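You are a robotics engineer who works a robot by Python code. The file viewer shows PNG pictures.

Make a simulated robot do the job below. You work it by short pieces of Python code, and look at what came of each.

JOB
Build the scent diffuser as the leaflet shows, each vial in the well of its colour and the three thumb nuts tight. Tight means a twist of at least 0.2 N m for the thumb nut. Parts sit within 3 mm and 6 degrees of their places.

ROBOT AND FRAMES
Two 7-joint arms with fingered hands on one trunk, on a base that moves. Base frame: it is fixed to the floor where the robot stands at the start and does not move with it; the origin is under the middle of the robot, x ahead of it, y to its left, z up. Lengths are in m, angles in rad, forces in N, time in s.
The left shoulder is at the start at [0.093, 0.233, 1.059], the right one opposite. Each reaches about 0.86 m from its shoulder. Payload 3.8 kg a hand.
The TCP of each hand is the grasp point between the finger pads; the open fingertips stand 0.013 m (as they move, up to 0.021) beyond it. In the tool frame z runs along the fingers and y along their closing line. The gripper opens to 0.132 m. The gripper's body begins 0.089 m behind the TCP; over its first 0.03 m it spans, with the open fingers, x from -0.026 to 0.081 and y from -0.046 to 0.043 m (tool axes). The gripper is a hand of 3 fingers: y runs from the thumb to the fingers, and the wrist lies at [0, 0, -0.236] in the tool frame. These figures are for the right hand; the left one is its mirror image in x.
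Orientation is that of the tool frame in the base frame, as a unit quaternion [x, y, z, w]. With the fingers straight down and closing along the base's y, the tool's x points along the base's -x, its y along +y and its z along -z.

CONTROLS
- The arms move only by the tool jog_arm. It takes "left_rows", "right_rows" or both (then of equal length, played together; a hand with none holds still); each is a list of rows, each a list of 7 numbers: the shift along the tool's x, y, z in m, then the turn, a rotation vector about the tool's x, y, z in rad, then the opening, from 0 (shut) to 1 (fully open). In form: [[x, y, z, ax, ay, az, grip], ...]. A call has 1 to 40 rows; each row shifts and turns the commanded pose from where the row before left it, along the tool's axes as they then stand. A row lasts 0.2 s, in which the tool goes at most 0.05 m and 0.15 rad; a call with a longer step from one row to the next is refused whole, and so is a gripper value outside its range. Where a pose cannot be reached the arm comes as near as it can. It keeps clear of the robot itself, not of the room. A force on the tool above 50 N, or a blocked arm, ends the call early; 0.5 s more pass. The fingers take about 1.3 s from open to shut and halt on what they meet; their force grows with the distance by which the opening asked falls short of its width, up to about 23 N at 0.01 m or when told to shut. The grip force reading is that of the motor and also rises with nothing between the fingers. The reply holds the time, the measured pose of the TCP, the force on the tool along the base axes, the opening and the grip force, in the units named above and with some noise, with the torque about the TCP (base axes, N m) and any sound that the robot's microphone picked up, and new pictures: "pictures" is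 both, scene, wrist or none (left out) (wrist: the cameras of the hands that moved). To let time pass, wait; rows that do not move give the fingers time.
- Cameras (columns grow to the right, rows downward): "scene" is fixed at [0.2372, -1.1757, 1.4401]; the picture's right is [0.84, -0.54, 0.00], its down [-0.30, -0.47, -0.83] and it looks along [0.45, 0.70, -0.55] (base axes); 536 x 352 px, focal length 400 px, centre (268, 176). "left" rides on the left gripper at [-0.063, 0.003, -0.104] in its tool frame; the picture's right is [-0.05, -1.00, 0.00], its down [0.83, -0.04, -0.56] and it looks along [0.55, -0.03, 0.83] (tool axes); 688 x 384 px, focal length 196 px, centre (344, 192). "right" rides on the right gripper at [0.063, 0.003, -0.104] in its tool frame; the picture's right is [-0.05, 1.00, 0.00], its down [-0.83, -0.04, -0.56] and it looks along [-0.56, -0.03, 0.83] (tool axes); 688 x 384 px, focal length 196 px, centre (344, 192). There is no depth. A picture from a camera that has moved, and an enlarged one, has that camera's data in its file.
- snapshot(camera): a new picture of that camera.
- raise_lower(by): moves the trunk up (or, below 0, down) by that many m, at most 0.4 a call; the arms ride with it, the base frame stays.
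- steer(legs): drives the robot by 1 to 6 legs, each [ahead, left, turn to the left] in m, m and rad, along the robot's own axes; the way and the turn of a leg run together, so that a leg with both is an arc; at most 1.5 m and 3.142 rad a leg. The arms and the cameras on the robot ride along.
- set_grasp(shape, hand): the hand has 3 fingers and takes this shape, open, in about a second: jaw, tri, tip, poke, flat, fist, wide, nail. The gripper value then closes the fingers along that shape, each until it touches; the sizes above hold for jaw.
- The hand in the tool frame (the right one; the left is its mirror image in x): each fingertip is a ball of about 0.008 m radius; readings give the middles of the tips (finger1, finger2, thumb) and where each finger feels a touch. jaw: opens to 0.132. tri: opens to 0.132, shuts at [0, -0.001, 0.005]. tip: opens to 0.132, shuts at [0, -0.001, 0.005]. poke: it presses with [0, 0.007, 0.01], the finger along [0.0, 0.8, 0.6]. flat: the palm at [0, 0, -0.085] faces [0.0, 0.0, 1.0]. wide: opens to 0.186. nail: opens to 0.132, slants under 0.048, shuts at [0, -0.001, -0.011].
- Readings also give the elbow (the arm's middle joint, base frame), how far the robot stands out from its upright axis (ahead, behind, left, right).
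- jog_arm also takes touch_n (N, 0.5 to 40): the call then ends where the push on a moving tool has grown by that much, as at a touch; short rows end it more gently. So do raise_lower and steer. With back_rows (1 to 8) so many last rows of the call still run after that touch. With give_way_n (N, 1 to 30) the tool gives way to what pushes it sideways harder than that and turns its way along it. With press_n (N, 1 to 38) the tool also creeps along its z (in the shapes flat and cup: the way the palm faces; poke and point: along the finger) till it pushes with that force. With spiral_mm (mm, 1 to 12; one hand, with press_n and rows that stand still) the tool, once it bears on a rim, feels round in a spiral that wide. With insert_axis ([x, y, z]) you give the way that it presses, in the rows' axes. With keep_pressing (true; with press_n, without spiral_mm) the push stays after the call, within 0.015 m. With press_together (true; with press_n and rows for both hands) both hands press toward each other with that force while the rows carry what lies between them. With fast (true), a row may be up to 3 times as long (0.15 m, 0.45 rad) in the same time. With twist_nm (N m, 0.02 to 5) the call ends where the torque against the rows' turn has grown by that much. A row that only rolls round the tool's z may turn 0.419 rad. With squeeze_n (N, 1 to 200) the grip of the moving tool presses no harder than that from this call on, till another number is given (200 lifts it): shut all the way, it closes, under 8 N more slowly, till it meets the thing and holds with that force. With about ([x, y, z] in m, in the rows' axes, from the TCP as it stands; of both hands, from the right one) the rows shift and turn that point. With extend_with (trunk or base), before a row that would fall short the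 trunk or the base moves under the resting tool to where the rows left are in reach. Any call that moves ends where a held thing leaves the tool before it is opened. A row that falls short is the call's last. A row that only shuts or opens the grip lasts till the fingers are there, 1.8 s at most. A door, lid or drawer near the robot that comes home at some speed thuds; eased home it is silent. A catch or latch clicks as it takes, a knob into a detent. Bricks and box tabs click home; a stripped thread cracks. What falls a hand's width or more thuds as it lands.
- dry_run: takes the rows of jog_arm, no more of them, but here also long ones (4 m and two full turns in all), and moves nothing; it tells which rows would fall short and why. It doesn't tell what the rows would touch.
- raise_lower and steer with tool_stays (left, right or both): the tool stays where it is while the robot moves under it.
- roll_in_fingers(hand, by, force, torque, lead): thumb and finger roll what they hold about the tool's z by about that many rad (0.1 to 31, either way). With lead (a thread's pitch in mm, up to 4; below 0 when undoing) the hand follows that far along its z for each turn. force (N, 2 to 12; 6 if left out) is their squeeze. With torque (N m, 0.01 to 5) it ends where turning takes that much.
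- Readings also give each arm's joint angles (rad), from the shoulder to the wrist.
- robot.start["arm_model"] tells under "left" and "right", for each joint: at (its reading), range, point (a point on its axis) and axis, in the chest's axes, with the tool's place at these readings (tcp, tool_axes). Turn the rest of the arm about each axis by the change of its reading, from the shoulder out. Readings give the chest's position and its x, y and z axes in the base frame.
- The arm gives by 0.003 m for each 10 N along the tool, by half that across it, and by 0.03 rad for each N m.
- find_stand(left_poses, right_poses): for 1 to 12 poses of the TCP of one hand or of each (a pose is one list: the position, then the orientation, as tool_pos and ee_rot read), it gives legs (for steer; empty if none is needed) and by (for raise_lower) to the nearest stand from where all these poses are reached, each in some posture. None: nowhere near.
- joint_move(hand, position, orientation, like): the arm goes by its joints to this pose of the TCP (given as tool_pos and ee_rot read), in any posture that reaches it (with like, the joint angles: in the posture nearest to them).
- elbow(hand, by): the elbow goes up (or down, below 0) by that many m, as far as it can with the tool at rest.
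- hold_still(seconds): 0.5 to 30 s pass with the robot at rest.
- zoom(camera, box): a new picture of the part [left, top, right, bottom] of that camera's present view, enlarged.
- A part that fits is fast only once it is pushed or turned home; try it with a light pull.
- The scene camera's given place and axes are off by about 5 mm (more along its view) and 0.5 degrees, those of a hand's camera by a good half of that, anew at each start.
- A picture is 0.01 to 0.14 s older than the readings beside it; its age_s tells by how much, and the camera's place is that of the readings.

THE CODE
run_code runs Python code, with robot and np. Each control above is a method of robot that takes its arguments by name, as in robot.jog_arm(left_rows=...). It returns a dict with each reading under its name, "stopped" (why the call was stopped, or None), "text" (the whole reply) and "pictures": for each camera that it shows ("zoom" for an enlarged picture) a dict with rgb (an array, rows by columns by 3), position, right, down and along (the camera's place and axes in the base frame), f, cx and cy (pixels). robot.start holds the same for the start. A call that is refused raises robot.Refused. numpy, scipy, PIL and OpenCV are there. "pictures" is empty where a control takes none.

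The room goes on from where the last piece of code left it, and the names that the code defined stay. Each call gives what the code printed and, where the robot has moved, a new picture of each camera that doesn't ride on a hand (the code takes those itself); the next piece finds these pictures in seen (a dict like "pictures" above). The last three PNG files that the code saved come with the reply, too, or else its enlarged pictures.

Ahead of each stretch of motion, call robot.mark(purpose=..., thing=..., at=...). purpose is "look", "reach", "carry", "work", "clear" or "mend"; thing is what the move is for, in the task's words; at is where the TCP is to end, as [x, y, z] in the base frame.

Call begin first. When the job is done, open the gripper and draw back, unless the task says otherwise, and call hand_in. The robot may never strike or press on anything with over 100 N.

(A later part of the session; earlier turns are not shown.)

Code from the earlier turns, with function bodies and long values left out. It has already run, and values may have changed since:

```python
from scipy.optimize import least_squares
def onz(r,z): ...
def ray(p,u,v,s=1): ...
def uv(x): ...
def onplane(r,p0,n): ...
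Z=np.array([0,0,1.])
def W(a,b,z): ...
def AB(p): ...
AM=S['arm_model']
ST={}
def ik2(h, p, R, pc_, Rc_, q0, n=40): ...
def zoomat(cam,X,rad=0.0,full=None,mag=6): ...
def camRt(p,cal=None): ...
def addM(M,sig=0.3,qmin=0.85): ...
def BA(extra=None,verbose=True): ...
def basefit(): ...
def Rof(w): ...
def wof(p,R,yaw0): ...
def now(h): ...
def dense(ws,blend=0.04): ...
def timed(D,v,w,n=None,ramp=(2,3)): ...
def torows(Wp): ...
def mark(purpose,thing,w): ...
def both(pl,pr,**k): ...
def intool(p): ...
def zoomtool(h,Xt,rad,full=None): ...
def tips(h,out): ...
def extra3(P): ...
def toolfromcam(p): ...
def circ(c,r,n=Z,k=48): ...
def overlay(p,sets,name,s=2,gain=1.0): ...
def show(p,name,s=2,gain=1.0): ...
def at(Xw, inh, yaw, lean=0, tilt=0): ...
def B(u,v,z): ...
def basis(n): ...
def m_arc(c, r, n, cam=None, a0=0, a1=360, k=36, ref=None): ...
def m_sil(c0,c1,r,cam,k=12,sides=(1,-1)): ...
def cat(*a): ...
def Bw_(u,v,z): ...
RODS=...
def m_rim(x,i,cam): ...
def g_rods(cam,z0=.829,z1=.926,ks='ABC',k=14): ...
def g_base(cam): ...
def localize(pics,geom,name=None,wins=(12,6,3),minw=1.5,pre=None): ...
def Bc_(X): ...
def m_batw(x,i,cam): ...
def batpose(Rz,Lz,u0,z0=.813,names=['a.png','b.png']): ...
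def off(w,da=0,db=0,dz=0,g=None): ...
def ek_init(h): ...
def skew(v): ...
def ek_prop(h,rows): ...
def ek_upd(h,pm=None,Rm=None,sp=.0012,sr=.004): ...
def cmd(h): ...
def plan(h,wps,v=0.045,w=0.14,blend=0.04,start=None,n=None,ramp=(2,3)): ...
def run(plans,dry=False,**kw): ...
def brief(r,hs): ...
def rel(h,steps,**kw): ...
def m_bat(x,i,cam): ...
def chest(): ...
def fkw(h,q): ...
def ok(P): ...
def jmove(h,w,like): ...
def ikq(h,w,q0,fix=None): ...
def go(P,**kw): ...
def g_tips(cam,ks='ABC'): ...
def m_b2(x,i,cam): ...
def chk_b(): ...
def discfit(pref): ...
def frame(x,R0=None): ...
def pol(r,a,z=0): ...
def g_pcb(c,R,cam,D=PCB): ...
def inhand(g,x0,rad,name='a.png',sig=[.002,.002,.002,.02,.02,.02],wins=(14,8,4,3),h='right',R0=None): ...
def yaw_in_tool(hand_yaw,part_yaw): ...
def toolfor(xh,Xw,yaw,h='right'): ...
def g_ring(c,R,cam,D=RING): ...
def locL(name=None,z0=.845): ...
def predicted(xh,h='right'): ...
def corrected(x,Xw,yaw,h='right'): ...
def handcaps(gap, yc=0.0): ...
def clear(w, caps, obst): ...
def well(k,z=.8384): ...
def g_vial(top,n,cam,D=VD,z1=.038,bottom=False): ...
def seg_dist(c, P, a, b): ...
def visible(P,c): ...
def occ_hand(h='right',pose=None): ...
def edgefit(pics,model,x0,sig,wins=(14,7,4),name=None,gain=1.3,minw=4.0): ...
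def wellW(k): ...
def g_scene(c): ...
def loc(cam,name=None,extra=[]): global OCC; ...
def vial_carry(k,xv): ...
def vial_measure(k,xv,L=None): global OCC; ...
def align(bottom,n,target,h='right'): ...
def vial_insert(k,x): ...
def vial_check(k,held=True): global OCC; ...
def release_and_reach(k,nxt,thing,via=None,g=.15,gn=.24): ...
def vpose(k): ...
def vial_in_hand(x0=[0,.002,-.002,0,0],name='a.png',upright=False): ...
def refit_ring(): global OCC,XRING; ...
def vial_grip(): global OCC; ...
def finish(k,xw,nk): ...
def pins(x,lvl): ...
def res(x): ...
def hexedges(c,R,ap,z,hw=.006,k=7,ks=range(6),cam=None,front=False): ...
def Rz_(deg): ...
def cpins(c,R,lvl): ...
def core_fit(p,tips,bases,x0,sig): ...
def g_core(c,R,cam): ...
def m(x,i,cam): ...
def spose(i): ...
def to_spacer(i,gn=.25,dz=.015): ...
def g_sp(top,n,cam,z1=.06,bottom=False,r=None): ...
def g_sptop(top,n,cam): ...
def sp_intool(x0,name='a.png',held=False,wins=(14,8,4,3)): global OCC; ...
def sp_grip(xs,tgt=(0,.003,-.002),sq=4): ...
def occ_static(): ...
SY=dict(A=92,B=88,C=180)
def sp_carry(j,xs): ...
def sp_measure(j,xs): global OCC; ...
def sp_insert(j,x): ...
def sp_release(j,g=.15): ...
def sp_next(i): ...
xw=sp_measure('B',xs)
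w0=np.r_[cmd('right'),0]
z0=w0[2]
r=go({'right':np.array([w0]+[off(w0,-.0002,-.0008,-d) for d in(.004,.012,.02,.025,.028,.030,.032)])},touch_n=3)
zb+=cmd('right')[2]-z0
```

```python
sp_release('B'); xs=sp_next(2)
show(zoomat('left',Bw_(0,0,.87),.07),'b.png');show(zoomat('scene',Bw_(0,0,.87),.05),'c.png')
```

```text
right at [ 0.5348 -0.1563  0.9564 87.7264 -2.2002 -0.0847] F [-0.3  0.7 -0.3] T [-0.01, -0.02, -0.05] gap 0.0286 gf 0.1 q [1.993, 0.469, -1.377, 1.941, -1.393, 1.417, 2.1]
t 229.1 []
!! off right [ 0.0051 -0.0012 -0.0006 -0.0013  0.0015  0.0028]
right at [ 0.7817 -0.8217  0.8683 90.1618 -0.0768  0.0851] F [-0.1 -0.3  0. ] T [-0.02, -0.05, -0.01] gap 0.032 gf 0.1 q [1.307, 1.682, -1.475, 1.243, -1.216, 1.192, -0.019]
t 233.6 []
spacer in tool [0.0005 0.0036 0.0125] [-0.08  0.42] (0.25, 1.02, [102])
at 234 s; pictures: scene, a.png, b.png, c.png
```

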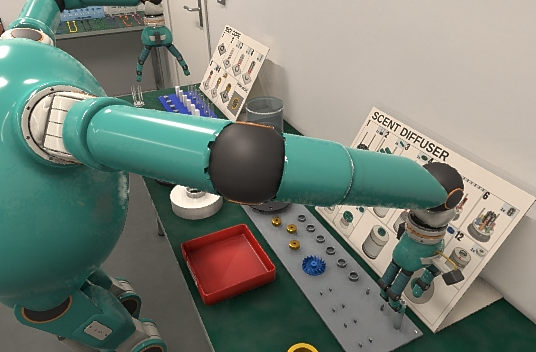

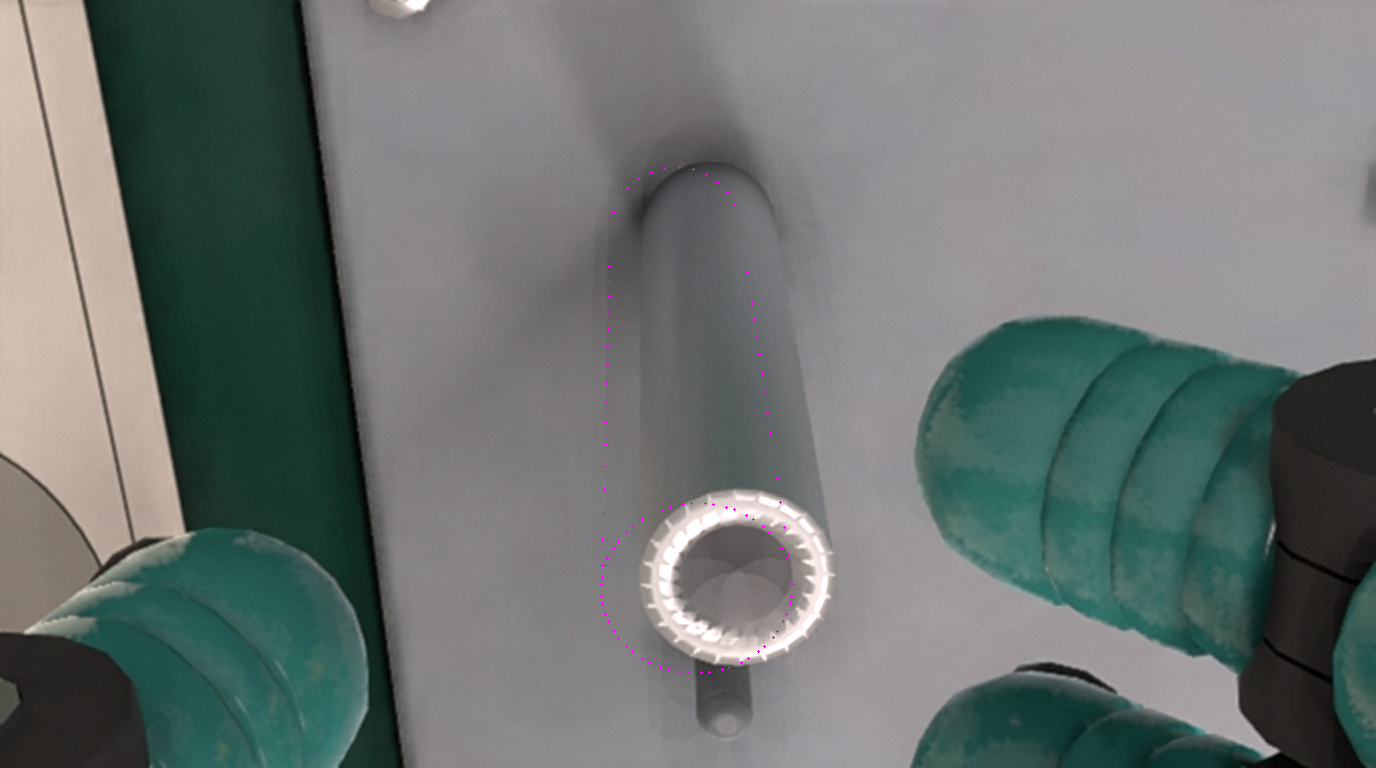

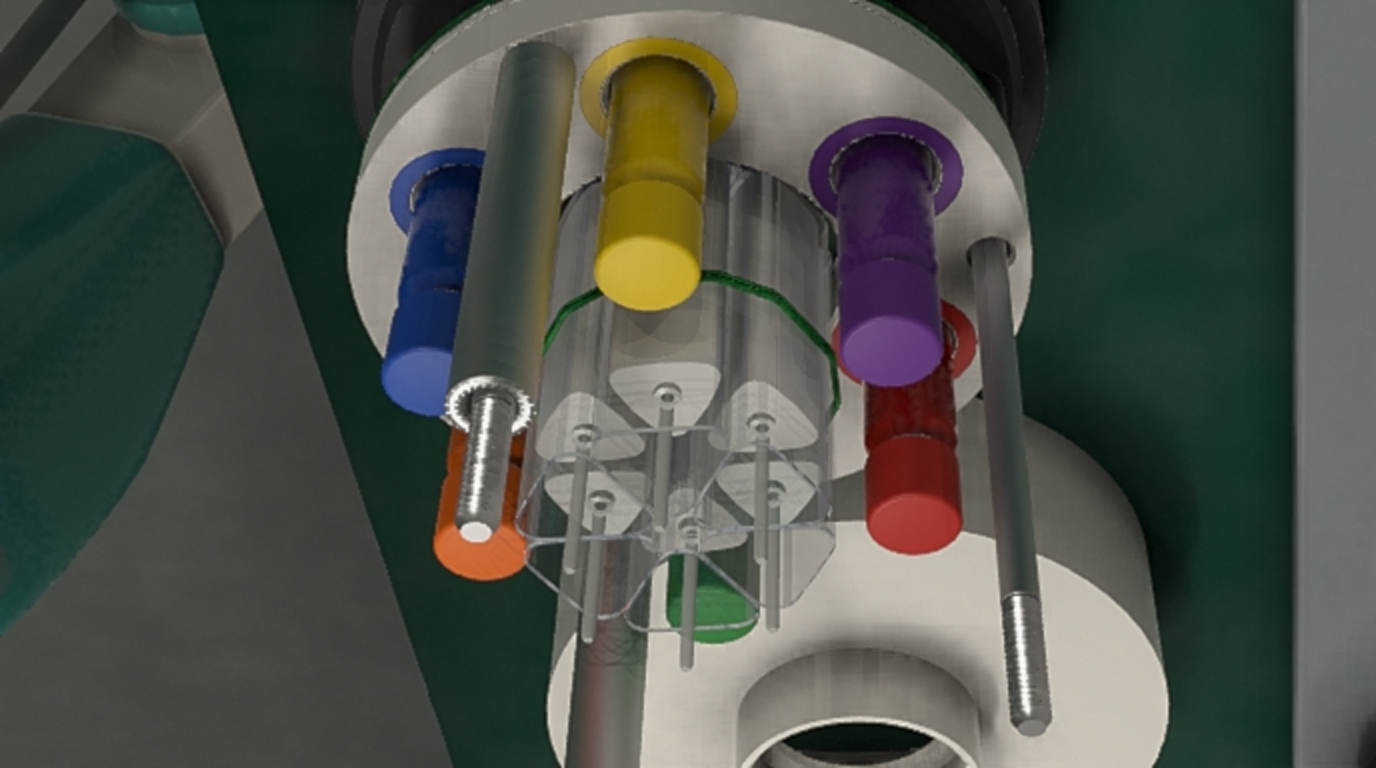

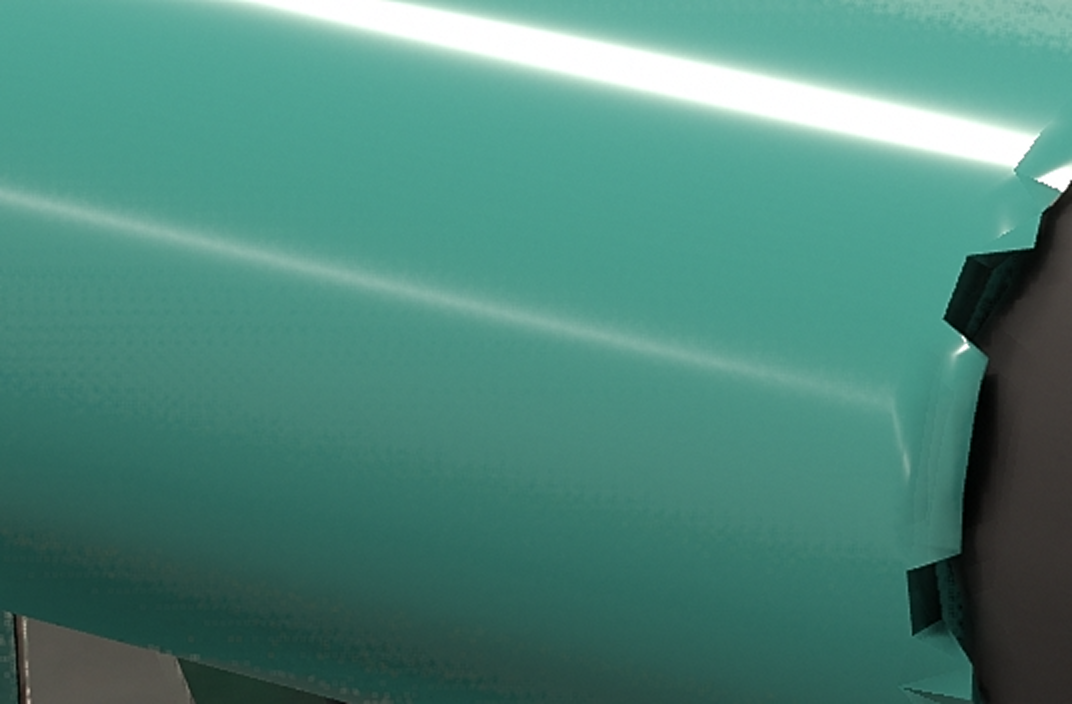

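```python
xs=sp_intool([.0012,.006,.0135],wins=(10,5,3),name=None)
assert abs(xs[1]-.006)<.001
r=sp_grip(xs); xs=sp_intool([0,.003,-.002],held=True,wins=(10,6,3),name=None)
assert len(ST['right_touch'])==3 and abs(xs[1]-.003)<.002
SY['C']=170
r=sp_carry('C',xs); xs=sp_intool([0.0005,.004,-.002],held=True,wins=(16,10,6,3),name=None); xw=sp_measure('C',xs)
```

```text
spacer in tool [0.0007 0.006  0.0133] [-0.04 -0.25] (0.59, 0.63, [102])
right at [ 0.7783 -0.8206  0.8545 90.1619  0.0083  0.1619] F [-0.6 -0.3  0. ] T [0.01, 0.0, 0.03] gap 0.0 gf 3.7 q [1.279, 1.679, -1.482, 1.257, -1.213, 1.152, -0.014]
t 235.8 ['right_touch: [[0.0065, 0.0052, 0.004], [-0.0054, 0.0062, 0.0048], [-0.0003, -0.0023, 0.0048]]']
[[0.0119, 0.0068, 0.0054], [-0.0119, 0.0079, 0.0052], [0.0006, -0.0099, 0.0043]]
spacer in tool [ 0.0004  0.0034 -0.0015] [-0.07  1.31] (0.7, 0.53, [82])
right at [  0.6043  -0.1062   1.0087 169.902   -0.1295  -0.0974] F [-0.7 -0.6 -0.7] T [0.01, 0.0, 0.01] gap 0.0 gf 4.2 q [2.037, 0.382, -1.276, 1.576, -1.368, 1.588, 0.424]
t 240.9 ['right_touch: [[0.0058, 0.0055, 0.0053], [-0.0061, 0.0057, 0.0052], [-0.0006, -0.0017, 0.0056]]']
spacer in tool [ 0.0017  0.0047 -0.0034] [0.79 3.62] (0.75, 0.35, [85])
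view left [ 1.07  0.25  0.09 -0.52  0.48 -0.46] sd [0.46 0.48 0.43 1.23 1.16 1.24] (0.68, 0.31, [172])
view right [-0.29 -0.27  0.25  0.17  0.55  0.25] sd [0.38 0.46 0.56 1.49 1.35 1.43] (0.82, 0.52, [133])
bottom - rod tip [0.0017 0.0019 0.0101] tilt [-0.28 -3.69] sd [0.11 0.1  0.14 2.28 1.92] (0.61, 0.38, [47, 36]) in hand [0.0005 0.0002 0.0679]
at 241 s; pictures: scene, a.png, b.png, c.png
```

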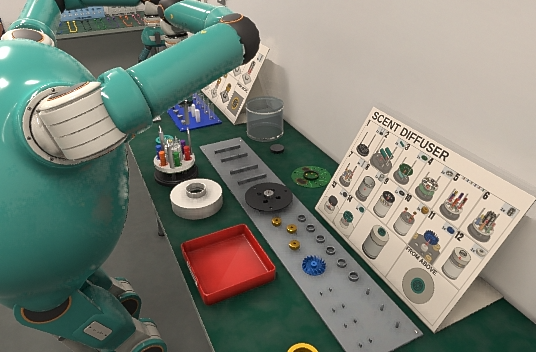

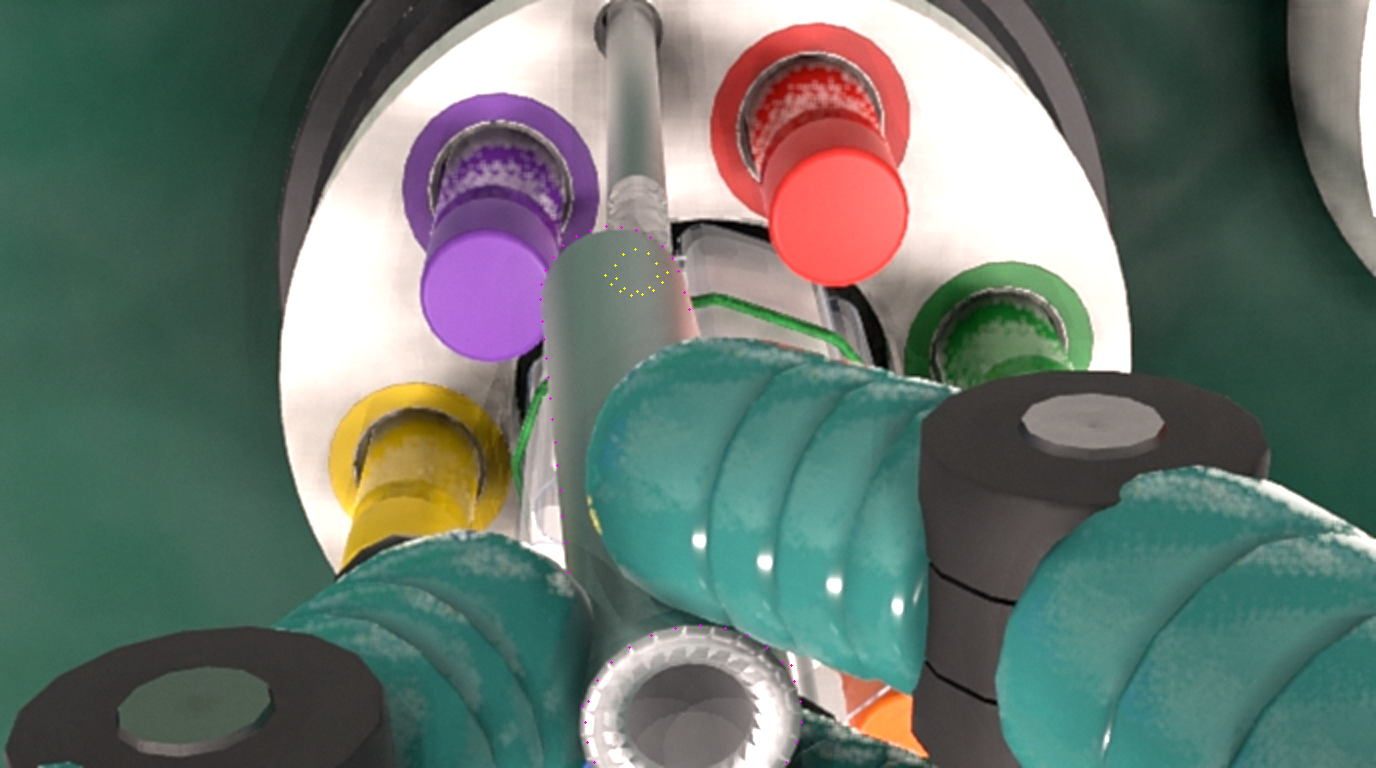

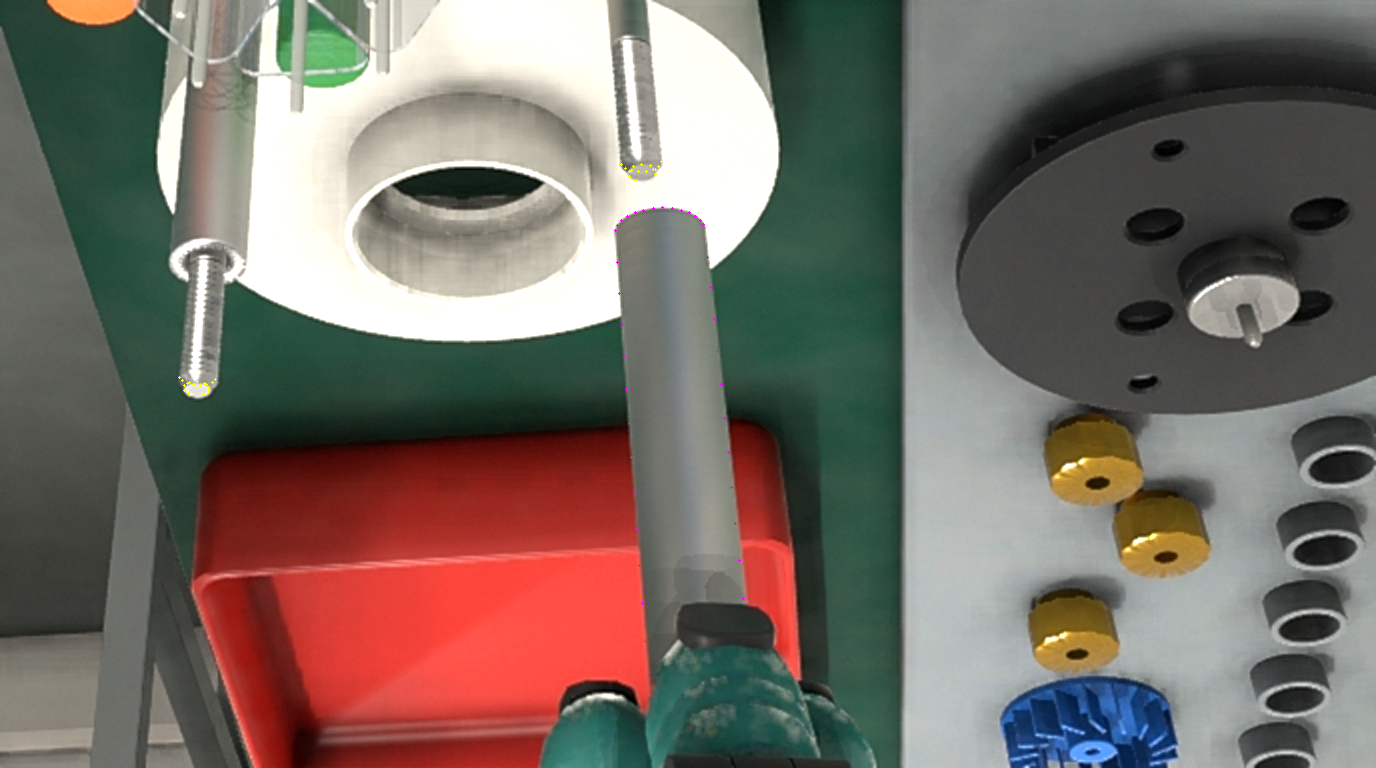

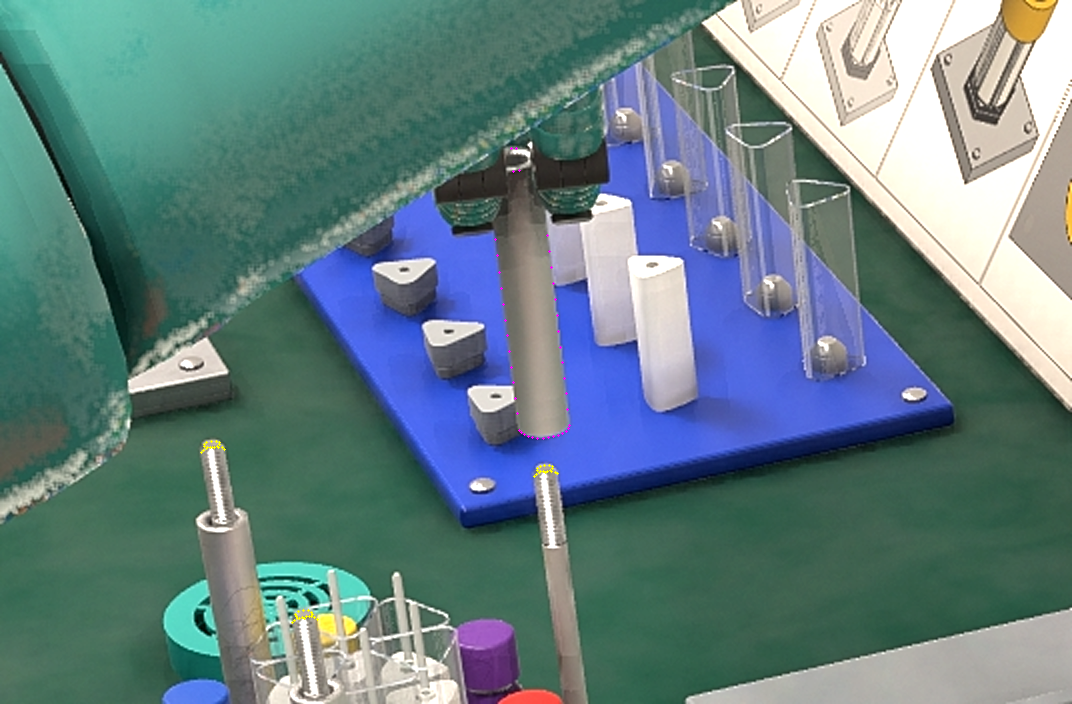

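```python
r,zb=sp_insert('C',xw)
show(zoomat('left',Bw_(0,0,.88),.07),'b.png');show(zoomat('scene',Bw_(0,0,.88),.05),'c.png')
```

```text
right at [  0.6021  -0.1017   0.91   170.0027  -3.647    0.3969] F [ 0.5 -0.3 -0.2] T [0.01, 0.01, -0.01] gap 0.0 gf 4.2 q [1.92, 0.283, -1.412, 1.534, -1.487, 1.501, 0.429]
t 246.0 ['right_touch: [[0.0056, 0.0057, 0.0048], [-0.0062, 0.0047, 0.0049], [-0.0002, -0.0009, 0.0047]]', "stopped in row 13 (right hand): the force on the tool changed by as much as was asked; the commanded pose now lies on the row's line, as far along as the tool got"]
foot at 0.8425
at 246 s; pictures: scene, b.png, c.png
```

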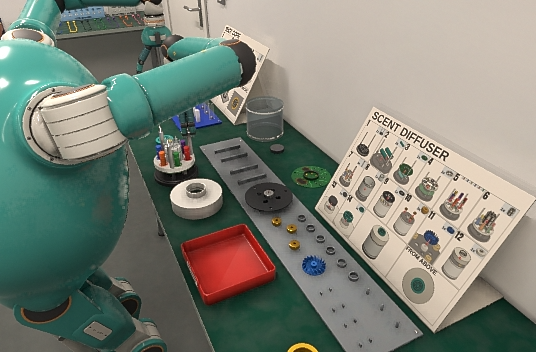

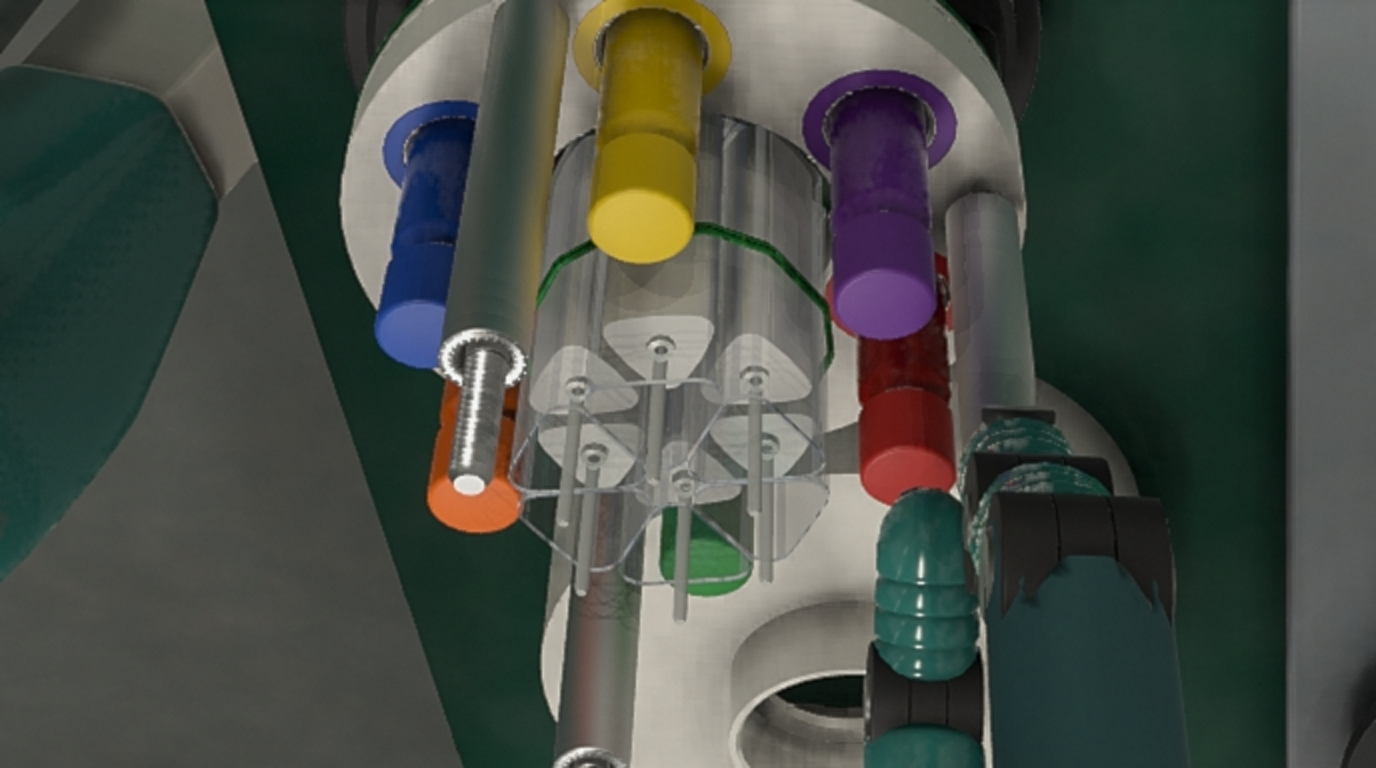

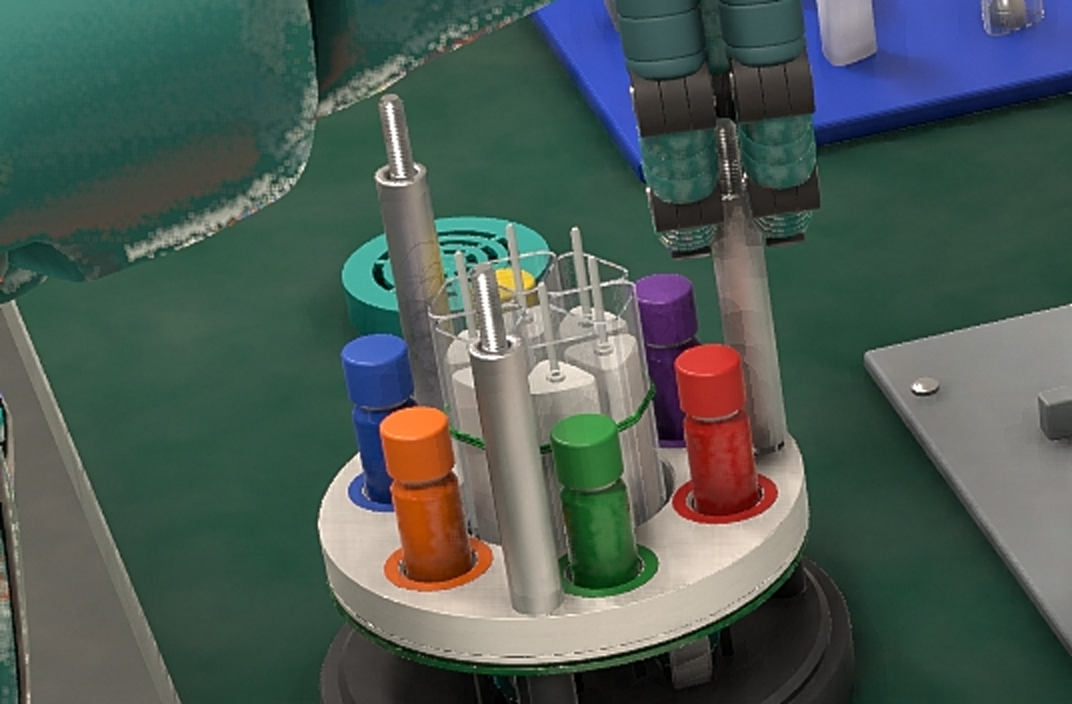

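```python
loc('left')
pL=zoomat('left',W(.906,.012,.84),.075); pS=zoomat('scene',W(.906,.012,.84),.075); show(pL,'a.png'); show(pS,'b.png',3)
print(ST['text'][-900:] if 'text' in ST else [k for k in ST])
```

```text
view left [ 0.96  0.35  0.33 -0.33  0.7  -0.28] sd [0.49 0.5  0.58 1.29 1.24 1.41] (0.53, 0.63, [142])
['stopped', 'clock', 'left_tool_pos', 'left_ee_rot', 'left_force', 'left_wrist_torque', 'left_finger_gap', 'left_finger_force', 'left_shape', 'left_fingertips', 'left_joint angles', 'left_elbow', 'right_tool_pos', 'right_ee_rot', 'right_force', 'right_wrist_torque', 'right_finger_gap', 'right_finger_force', 'right_shape', 'right_fingertips', 'right_joint angles', 'right_elbow', 'trunk travel left (down, up)', 'robot x, y, heading', 'stands out', 'chest position', 'chest axes', 'arm_model', 'left_mean force', 'right_mean force', "left joints allow a turn about the tool's z of", "right joints allow a turn about the tool's z of", 'right_touch', 'stopped in row 5 (right hand)', 'heard', 'right hand out of reach, approached as far as the arm can', 'stopped in row 9 (right hand)', 'stopped in row 7 (right hand)', 'stopped in row 10 (right hand)', 'stopped in row 8 (right hand)', 'stopped in row 15 (right hand)', 'stopped in row 13 (right hand)']
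at 246 s; pictures: a.png, b.png
```

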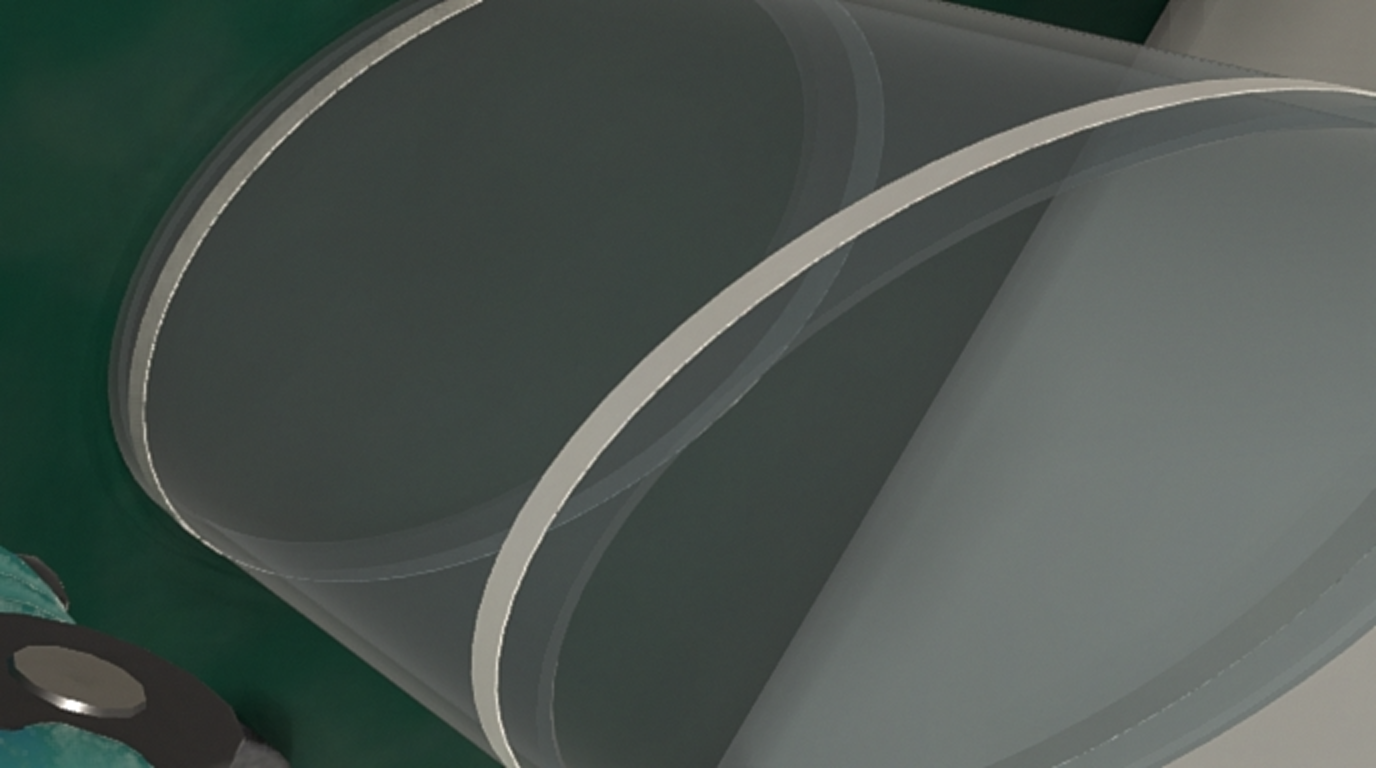

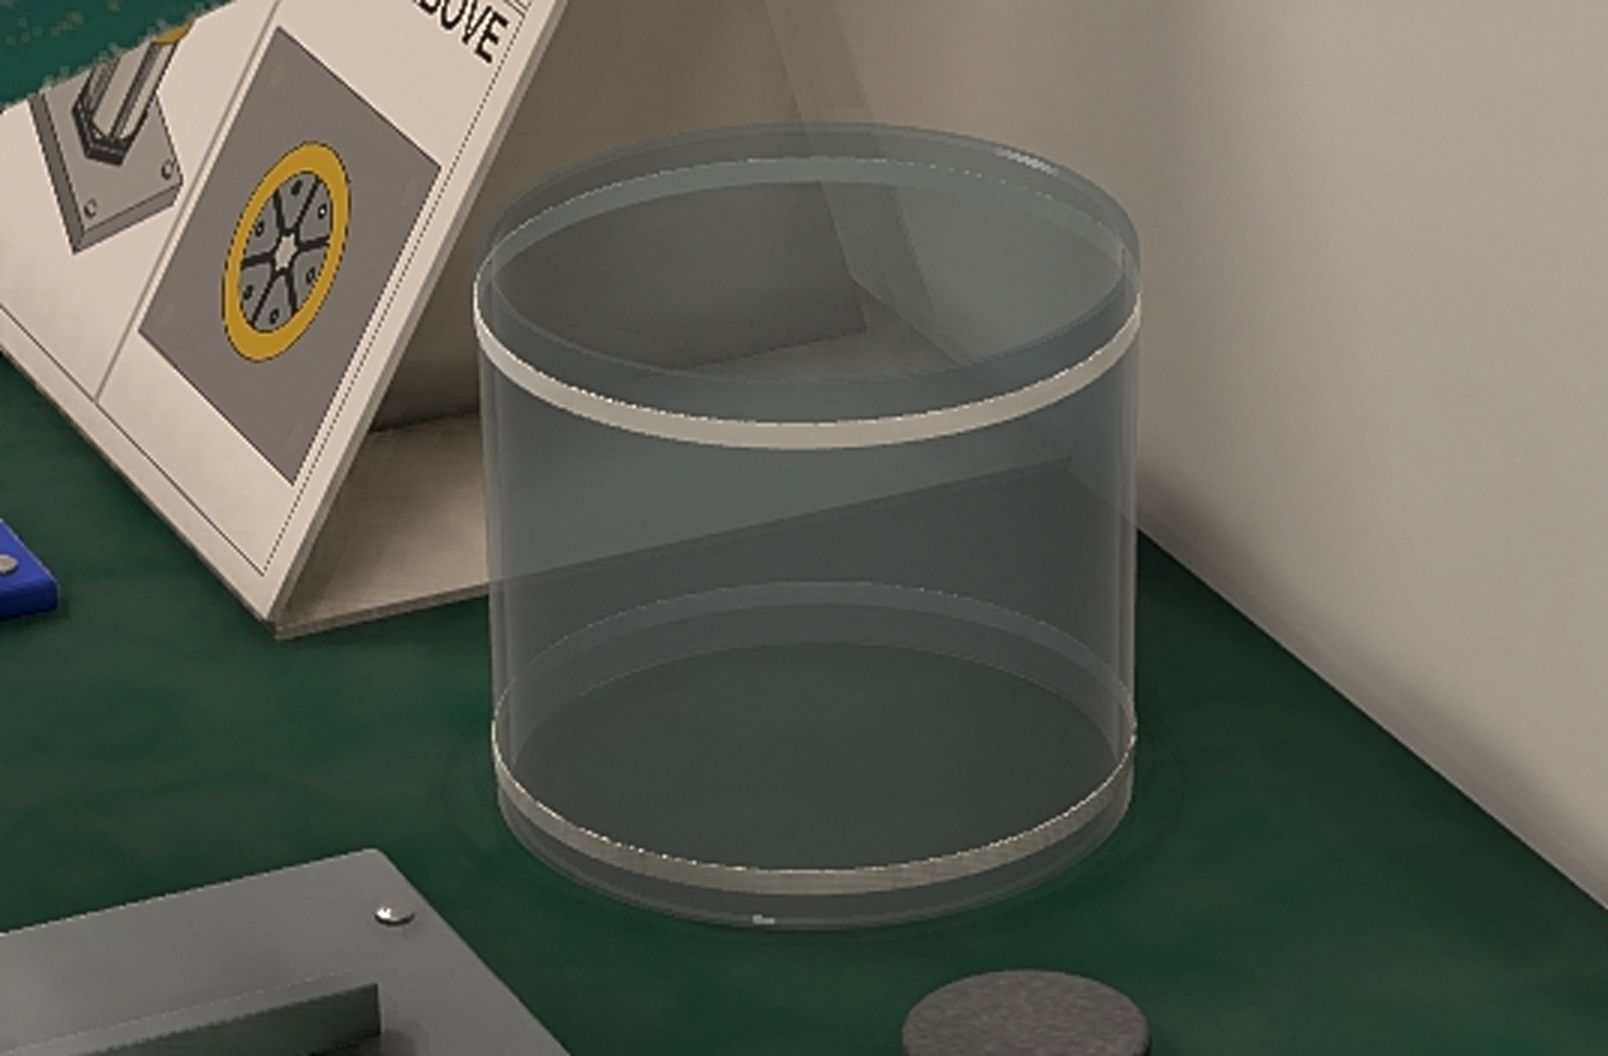

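```python
pL=zoomat('left',W(.915,.012,.845),0.115)
OCC=occ_hand('left')
def g_shell(c,n,cam,D,far=True):
    G=[m_arc(c+n*z,D['r'],n,cam,-75,75,k=24) for z in(D['b0'],D['b1'],D['t0'],D['t1'])]+[m_arc(c,D['r']-.0003,n,cam,-65,65,k=20)]
    if far: G+=[m_arc(c+n*D['H'],D['r']-.0003,n,cam,115,245,k=20)]
    return cat(*G)
def m(x,i,cam): return g_shell(W(x[0],x[1],.783),Z,cam,dict(r=x[2],b0=x[3],b1=x[4],t0=x[5],t1=x[6],H=x[7]))
# first guess from the scene picture
e=[onz(ray(pS,*u,3),.783) for u in[(820,929),(600,880),(1050,880),(497,795),(1132,780)]]; e=np.array([AB(p)[:2] for p in e])
s=least_squares(lambda x:np.hypot(*(e-x[:2]).T)-x[2],[.906,.012,.065]); print(s.x,s.fun)
c=W(s.x[0],s.x[1],0); d=camRt(pS)[1]-c; d[2]=0; d/=np.linalg.norm(d)
zs=[onplane(ray(pS,810,v,3),c+d*s.x[2],d)[2]-.783 for v in(894,871,448,423)]+[onplane(ray(pS,810,121,3),c-d*s.x[2],d)[2]-.783]; print(zs)
x,sd,q=edgefit([pL,pS],m,[*s.x,*zs],[.002]*8,wins=(8,4,3),name=['a.png','b.png'],minw=1); OCC=[]; print(x,sd*1000,q)
xsh=x; SH=dict(r=x[2],b0=x[3],b1=x[4],t0=x[5],t1=x[6],H=x[7])
print('table back edge',[AB(onz(ray(pS,*u,3),.783)) for u in[(1140,528),(1600,905)]],'other leaflet corner',AB(onz(ray(pS,275,638,3),.783)))
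print(ST['stands out'],ST['robot x, y, heading'],ST['trunk travel left (down, up)'],ST['left_joint angles'],AM['left']['range'])
```

```text
[0.9081 0.0148 0.0645] [ 0.0012 -0.0024  0.0006  0.0014 -0.0008]
[np.float64(0.007156627201957422), np.float64(0.012224935583278751), np.float64(0.10191983882381095), np.float64(0.10702041624788328), np.float64(0.11516185795476164)]
[0.9074 0.0155 0.0648 0.007  0.0125 0.1018 0.1072 0.115 ] [0.2048 0.2172 0.2283 0.3124 0.32   0.2783 0.2741 0.2961] (0.51, 0.28, [136, 136])
table back edge [array([1.0216, 0.0884, 0.783 ]), array([ 1.02 , -0.106,  0.783])] other leaflet corner [0.8336 0.1252 0.783 ]
[0.496, 0.28, 0.596, 0.308] [0.2246, -0.3096, 0.074] [-0.449, 0.033] [1.663, 1.627, -1.187, 2.009, -1.3, 1.588, 0.428] [[-1.15192, 2.96706], [-0.40143, 2.56563], [-2.56563, 2.56563], [0.03491, 2.51327], [-2.86234, 2.86234], [-2.00713, 2.00713], [-3.00197, 3.00197]]
at 246 s; pictures: a.png, b.png
```

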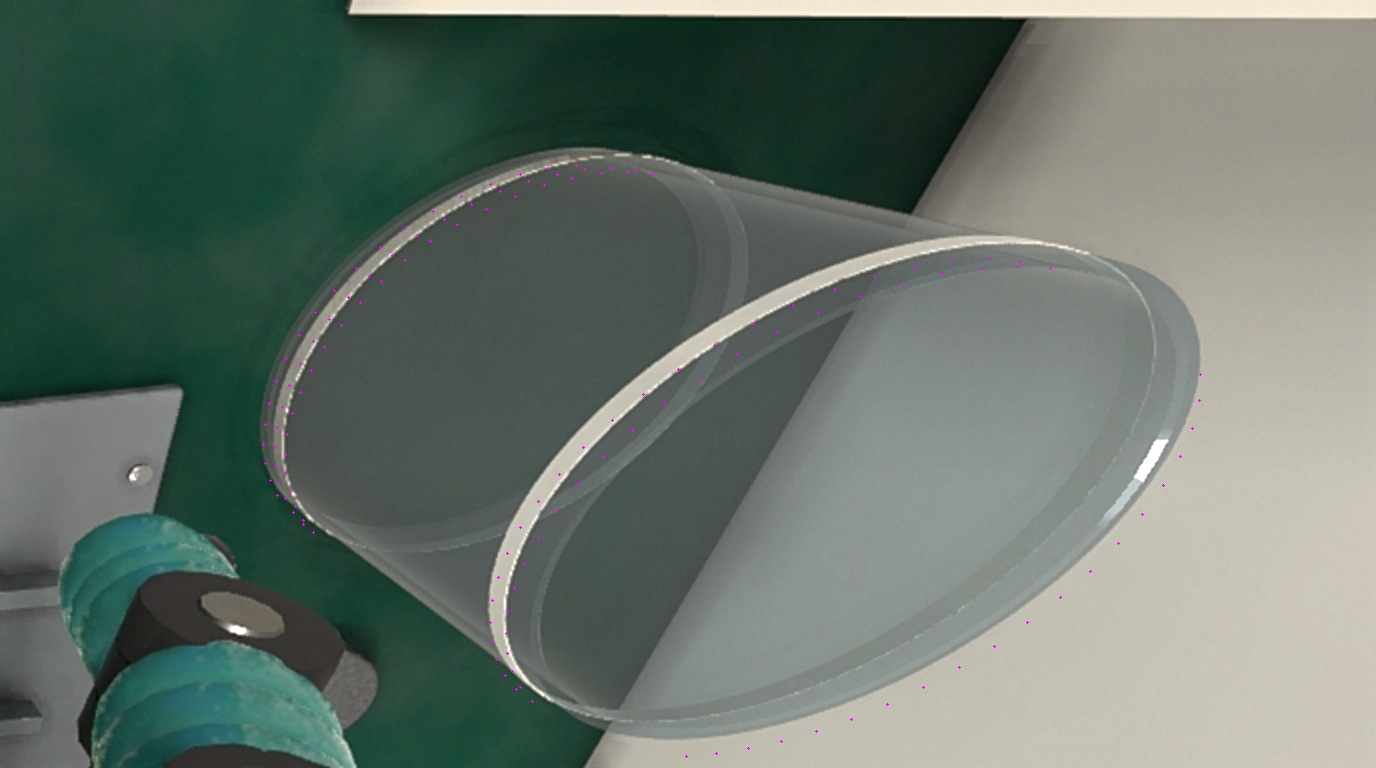

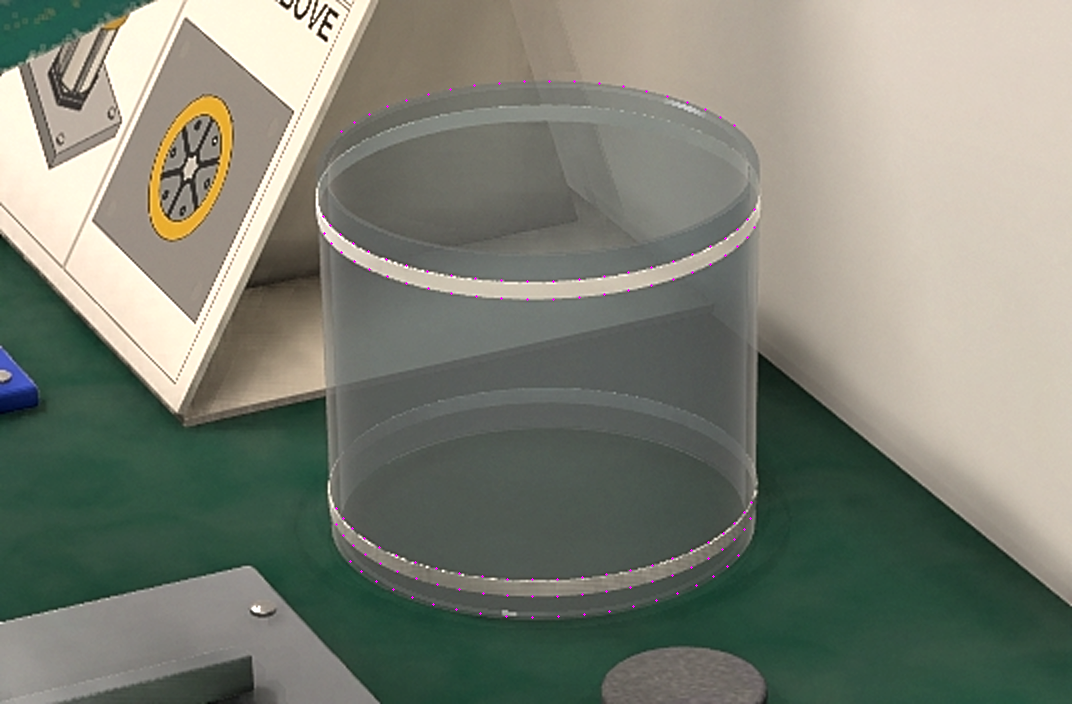

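```python
OCC=occ_hand('left')
def m(x,i,cam): return g_shell(W(x[0],x[1],x[8]),Z,cam,dict(r=x[2],b0=x[3],b1=x[4],t0=x[5],t1=x[6],H=x[7]))
o=camRt(pS)[1]; c=W(xsh[0],xsh[1],.783); c2_=AB(o+(c-o)*1.004); print(c2_)
x,sd,q=edgefit([pL,pS],m,[c2_[0],c2_[1],*xsh[2:8],c2_[2]],[.002]*9,wins=(10,6,4,3),name=['a.png',None],minw=1); OCC=[]; print(x,sd*1000,q)
xsh=x; SH=dict(r=x[2],b0=x[3],b1=x[4],t0=x[5],t1=x[6],H=x[7])
c_,R_=chest(); q0=np.array(ST['left_joint angles'])
for yw,tl in((0,0),(0,12),(0,-12),(180,12),(180,-12),(30,12),(30,-12),(-20,12),(-20,-12)):
    w=[xsh[0],xsh[1],.895,yw,0,tl]; R=Rof(w); q,e,mg,el=ik2('left',W(*w[:3]),R,c_,R_,q0,80); print(yw,tl,'wrist',AB(W(*w[:3])-R[:,2]*.236).round(3),q.round(2),round(e,4),round(mg,2))
```

```text
[0.9096 0.0202 0.7804]
[0.9079 0.0195 0.0656 0.0122 0.0124 0.1012 0.1069 0.1132 0.7815] [0.1859 0.1483 0.2386 0.3881 0.3935 0.3845 0.3736 0.5104 0.351 ] (0.64, 0.57, [136, 136])
0 0 wrist [0.908 0.019 1.131] [ 1.8   0.3  -1.44  0.03 -1.41  1.52 -1.65] 0.0301 0.0
0 12 wrist [0.957 0.019 1.126] [ 1.81  0.29 -1.47  0.03 -1.39  1.72 -1.64] 0.076 0.0
0 -12 wrist [0.859 0.019 1.126] [ 1.74  0.64 -1.43  0.74 -1.51  1.25 -1.27] 0.0 0.71
180 12 wrist [0.859 0.019 1.126] [ 1.75  0.64 -1.46  0.75 -1.48  1.24  1.87] 0.0 0.71
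180 -12 wrist [0.957 0.019 1.126] [ 1.81  0.29 -1.49  0.03 -1.36  1.72  1.5 ] 0.0762 0.0
30 12 wrist [0.95  0.044 1.126] [ 1.77  0.52 -1.42  0.45 -1.31  1.65 -0.94] 0.0701 0.36
30 -12 wrist [ 0.865 -0.005  1.126] [ 1.78  0.57 -1.49  0.69 -1.55  1.29 -0.72] 0.0 0.65
-20 12 wrist [0.954 0.003 1.126] [ 1.82  0.27 -1.49  0.03 -1.45  1.7  -1.97] 0.0718 0.0
-20 -12 wrist [0.862 0.036 1.126] [ 1.73  0.63 -1.39  0.68 -1.45  1.26 -1.7 ] 0.0 0.65
at 246 s; pictures: a.png
```

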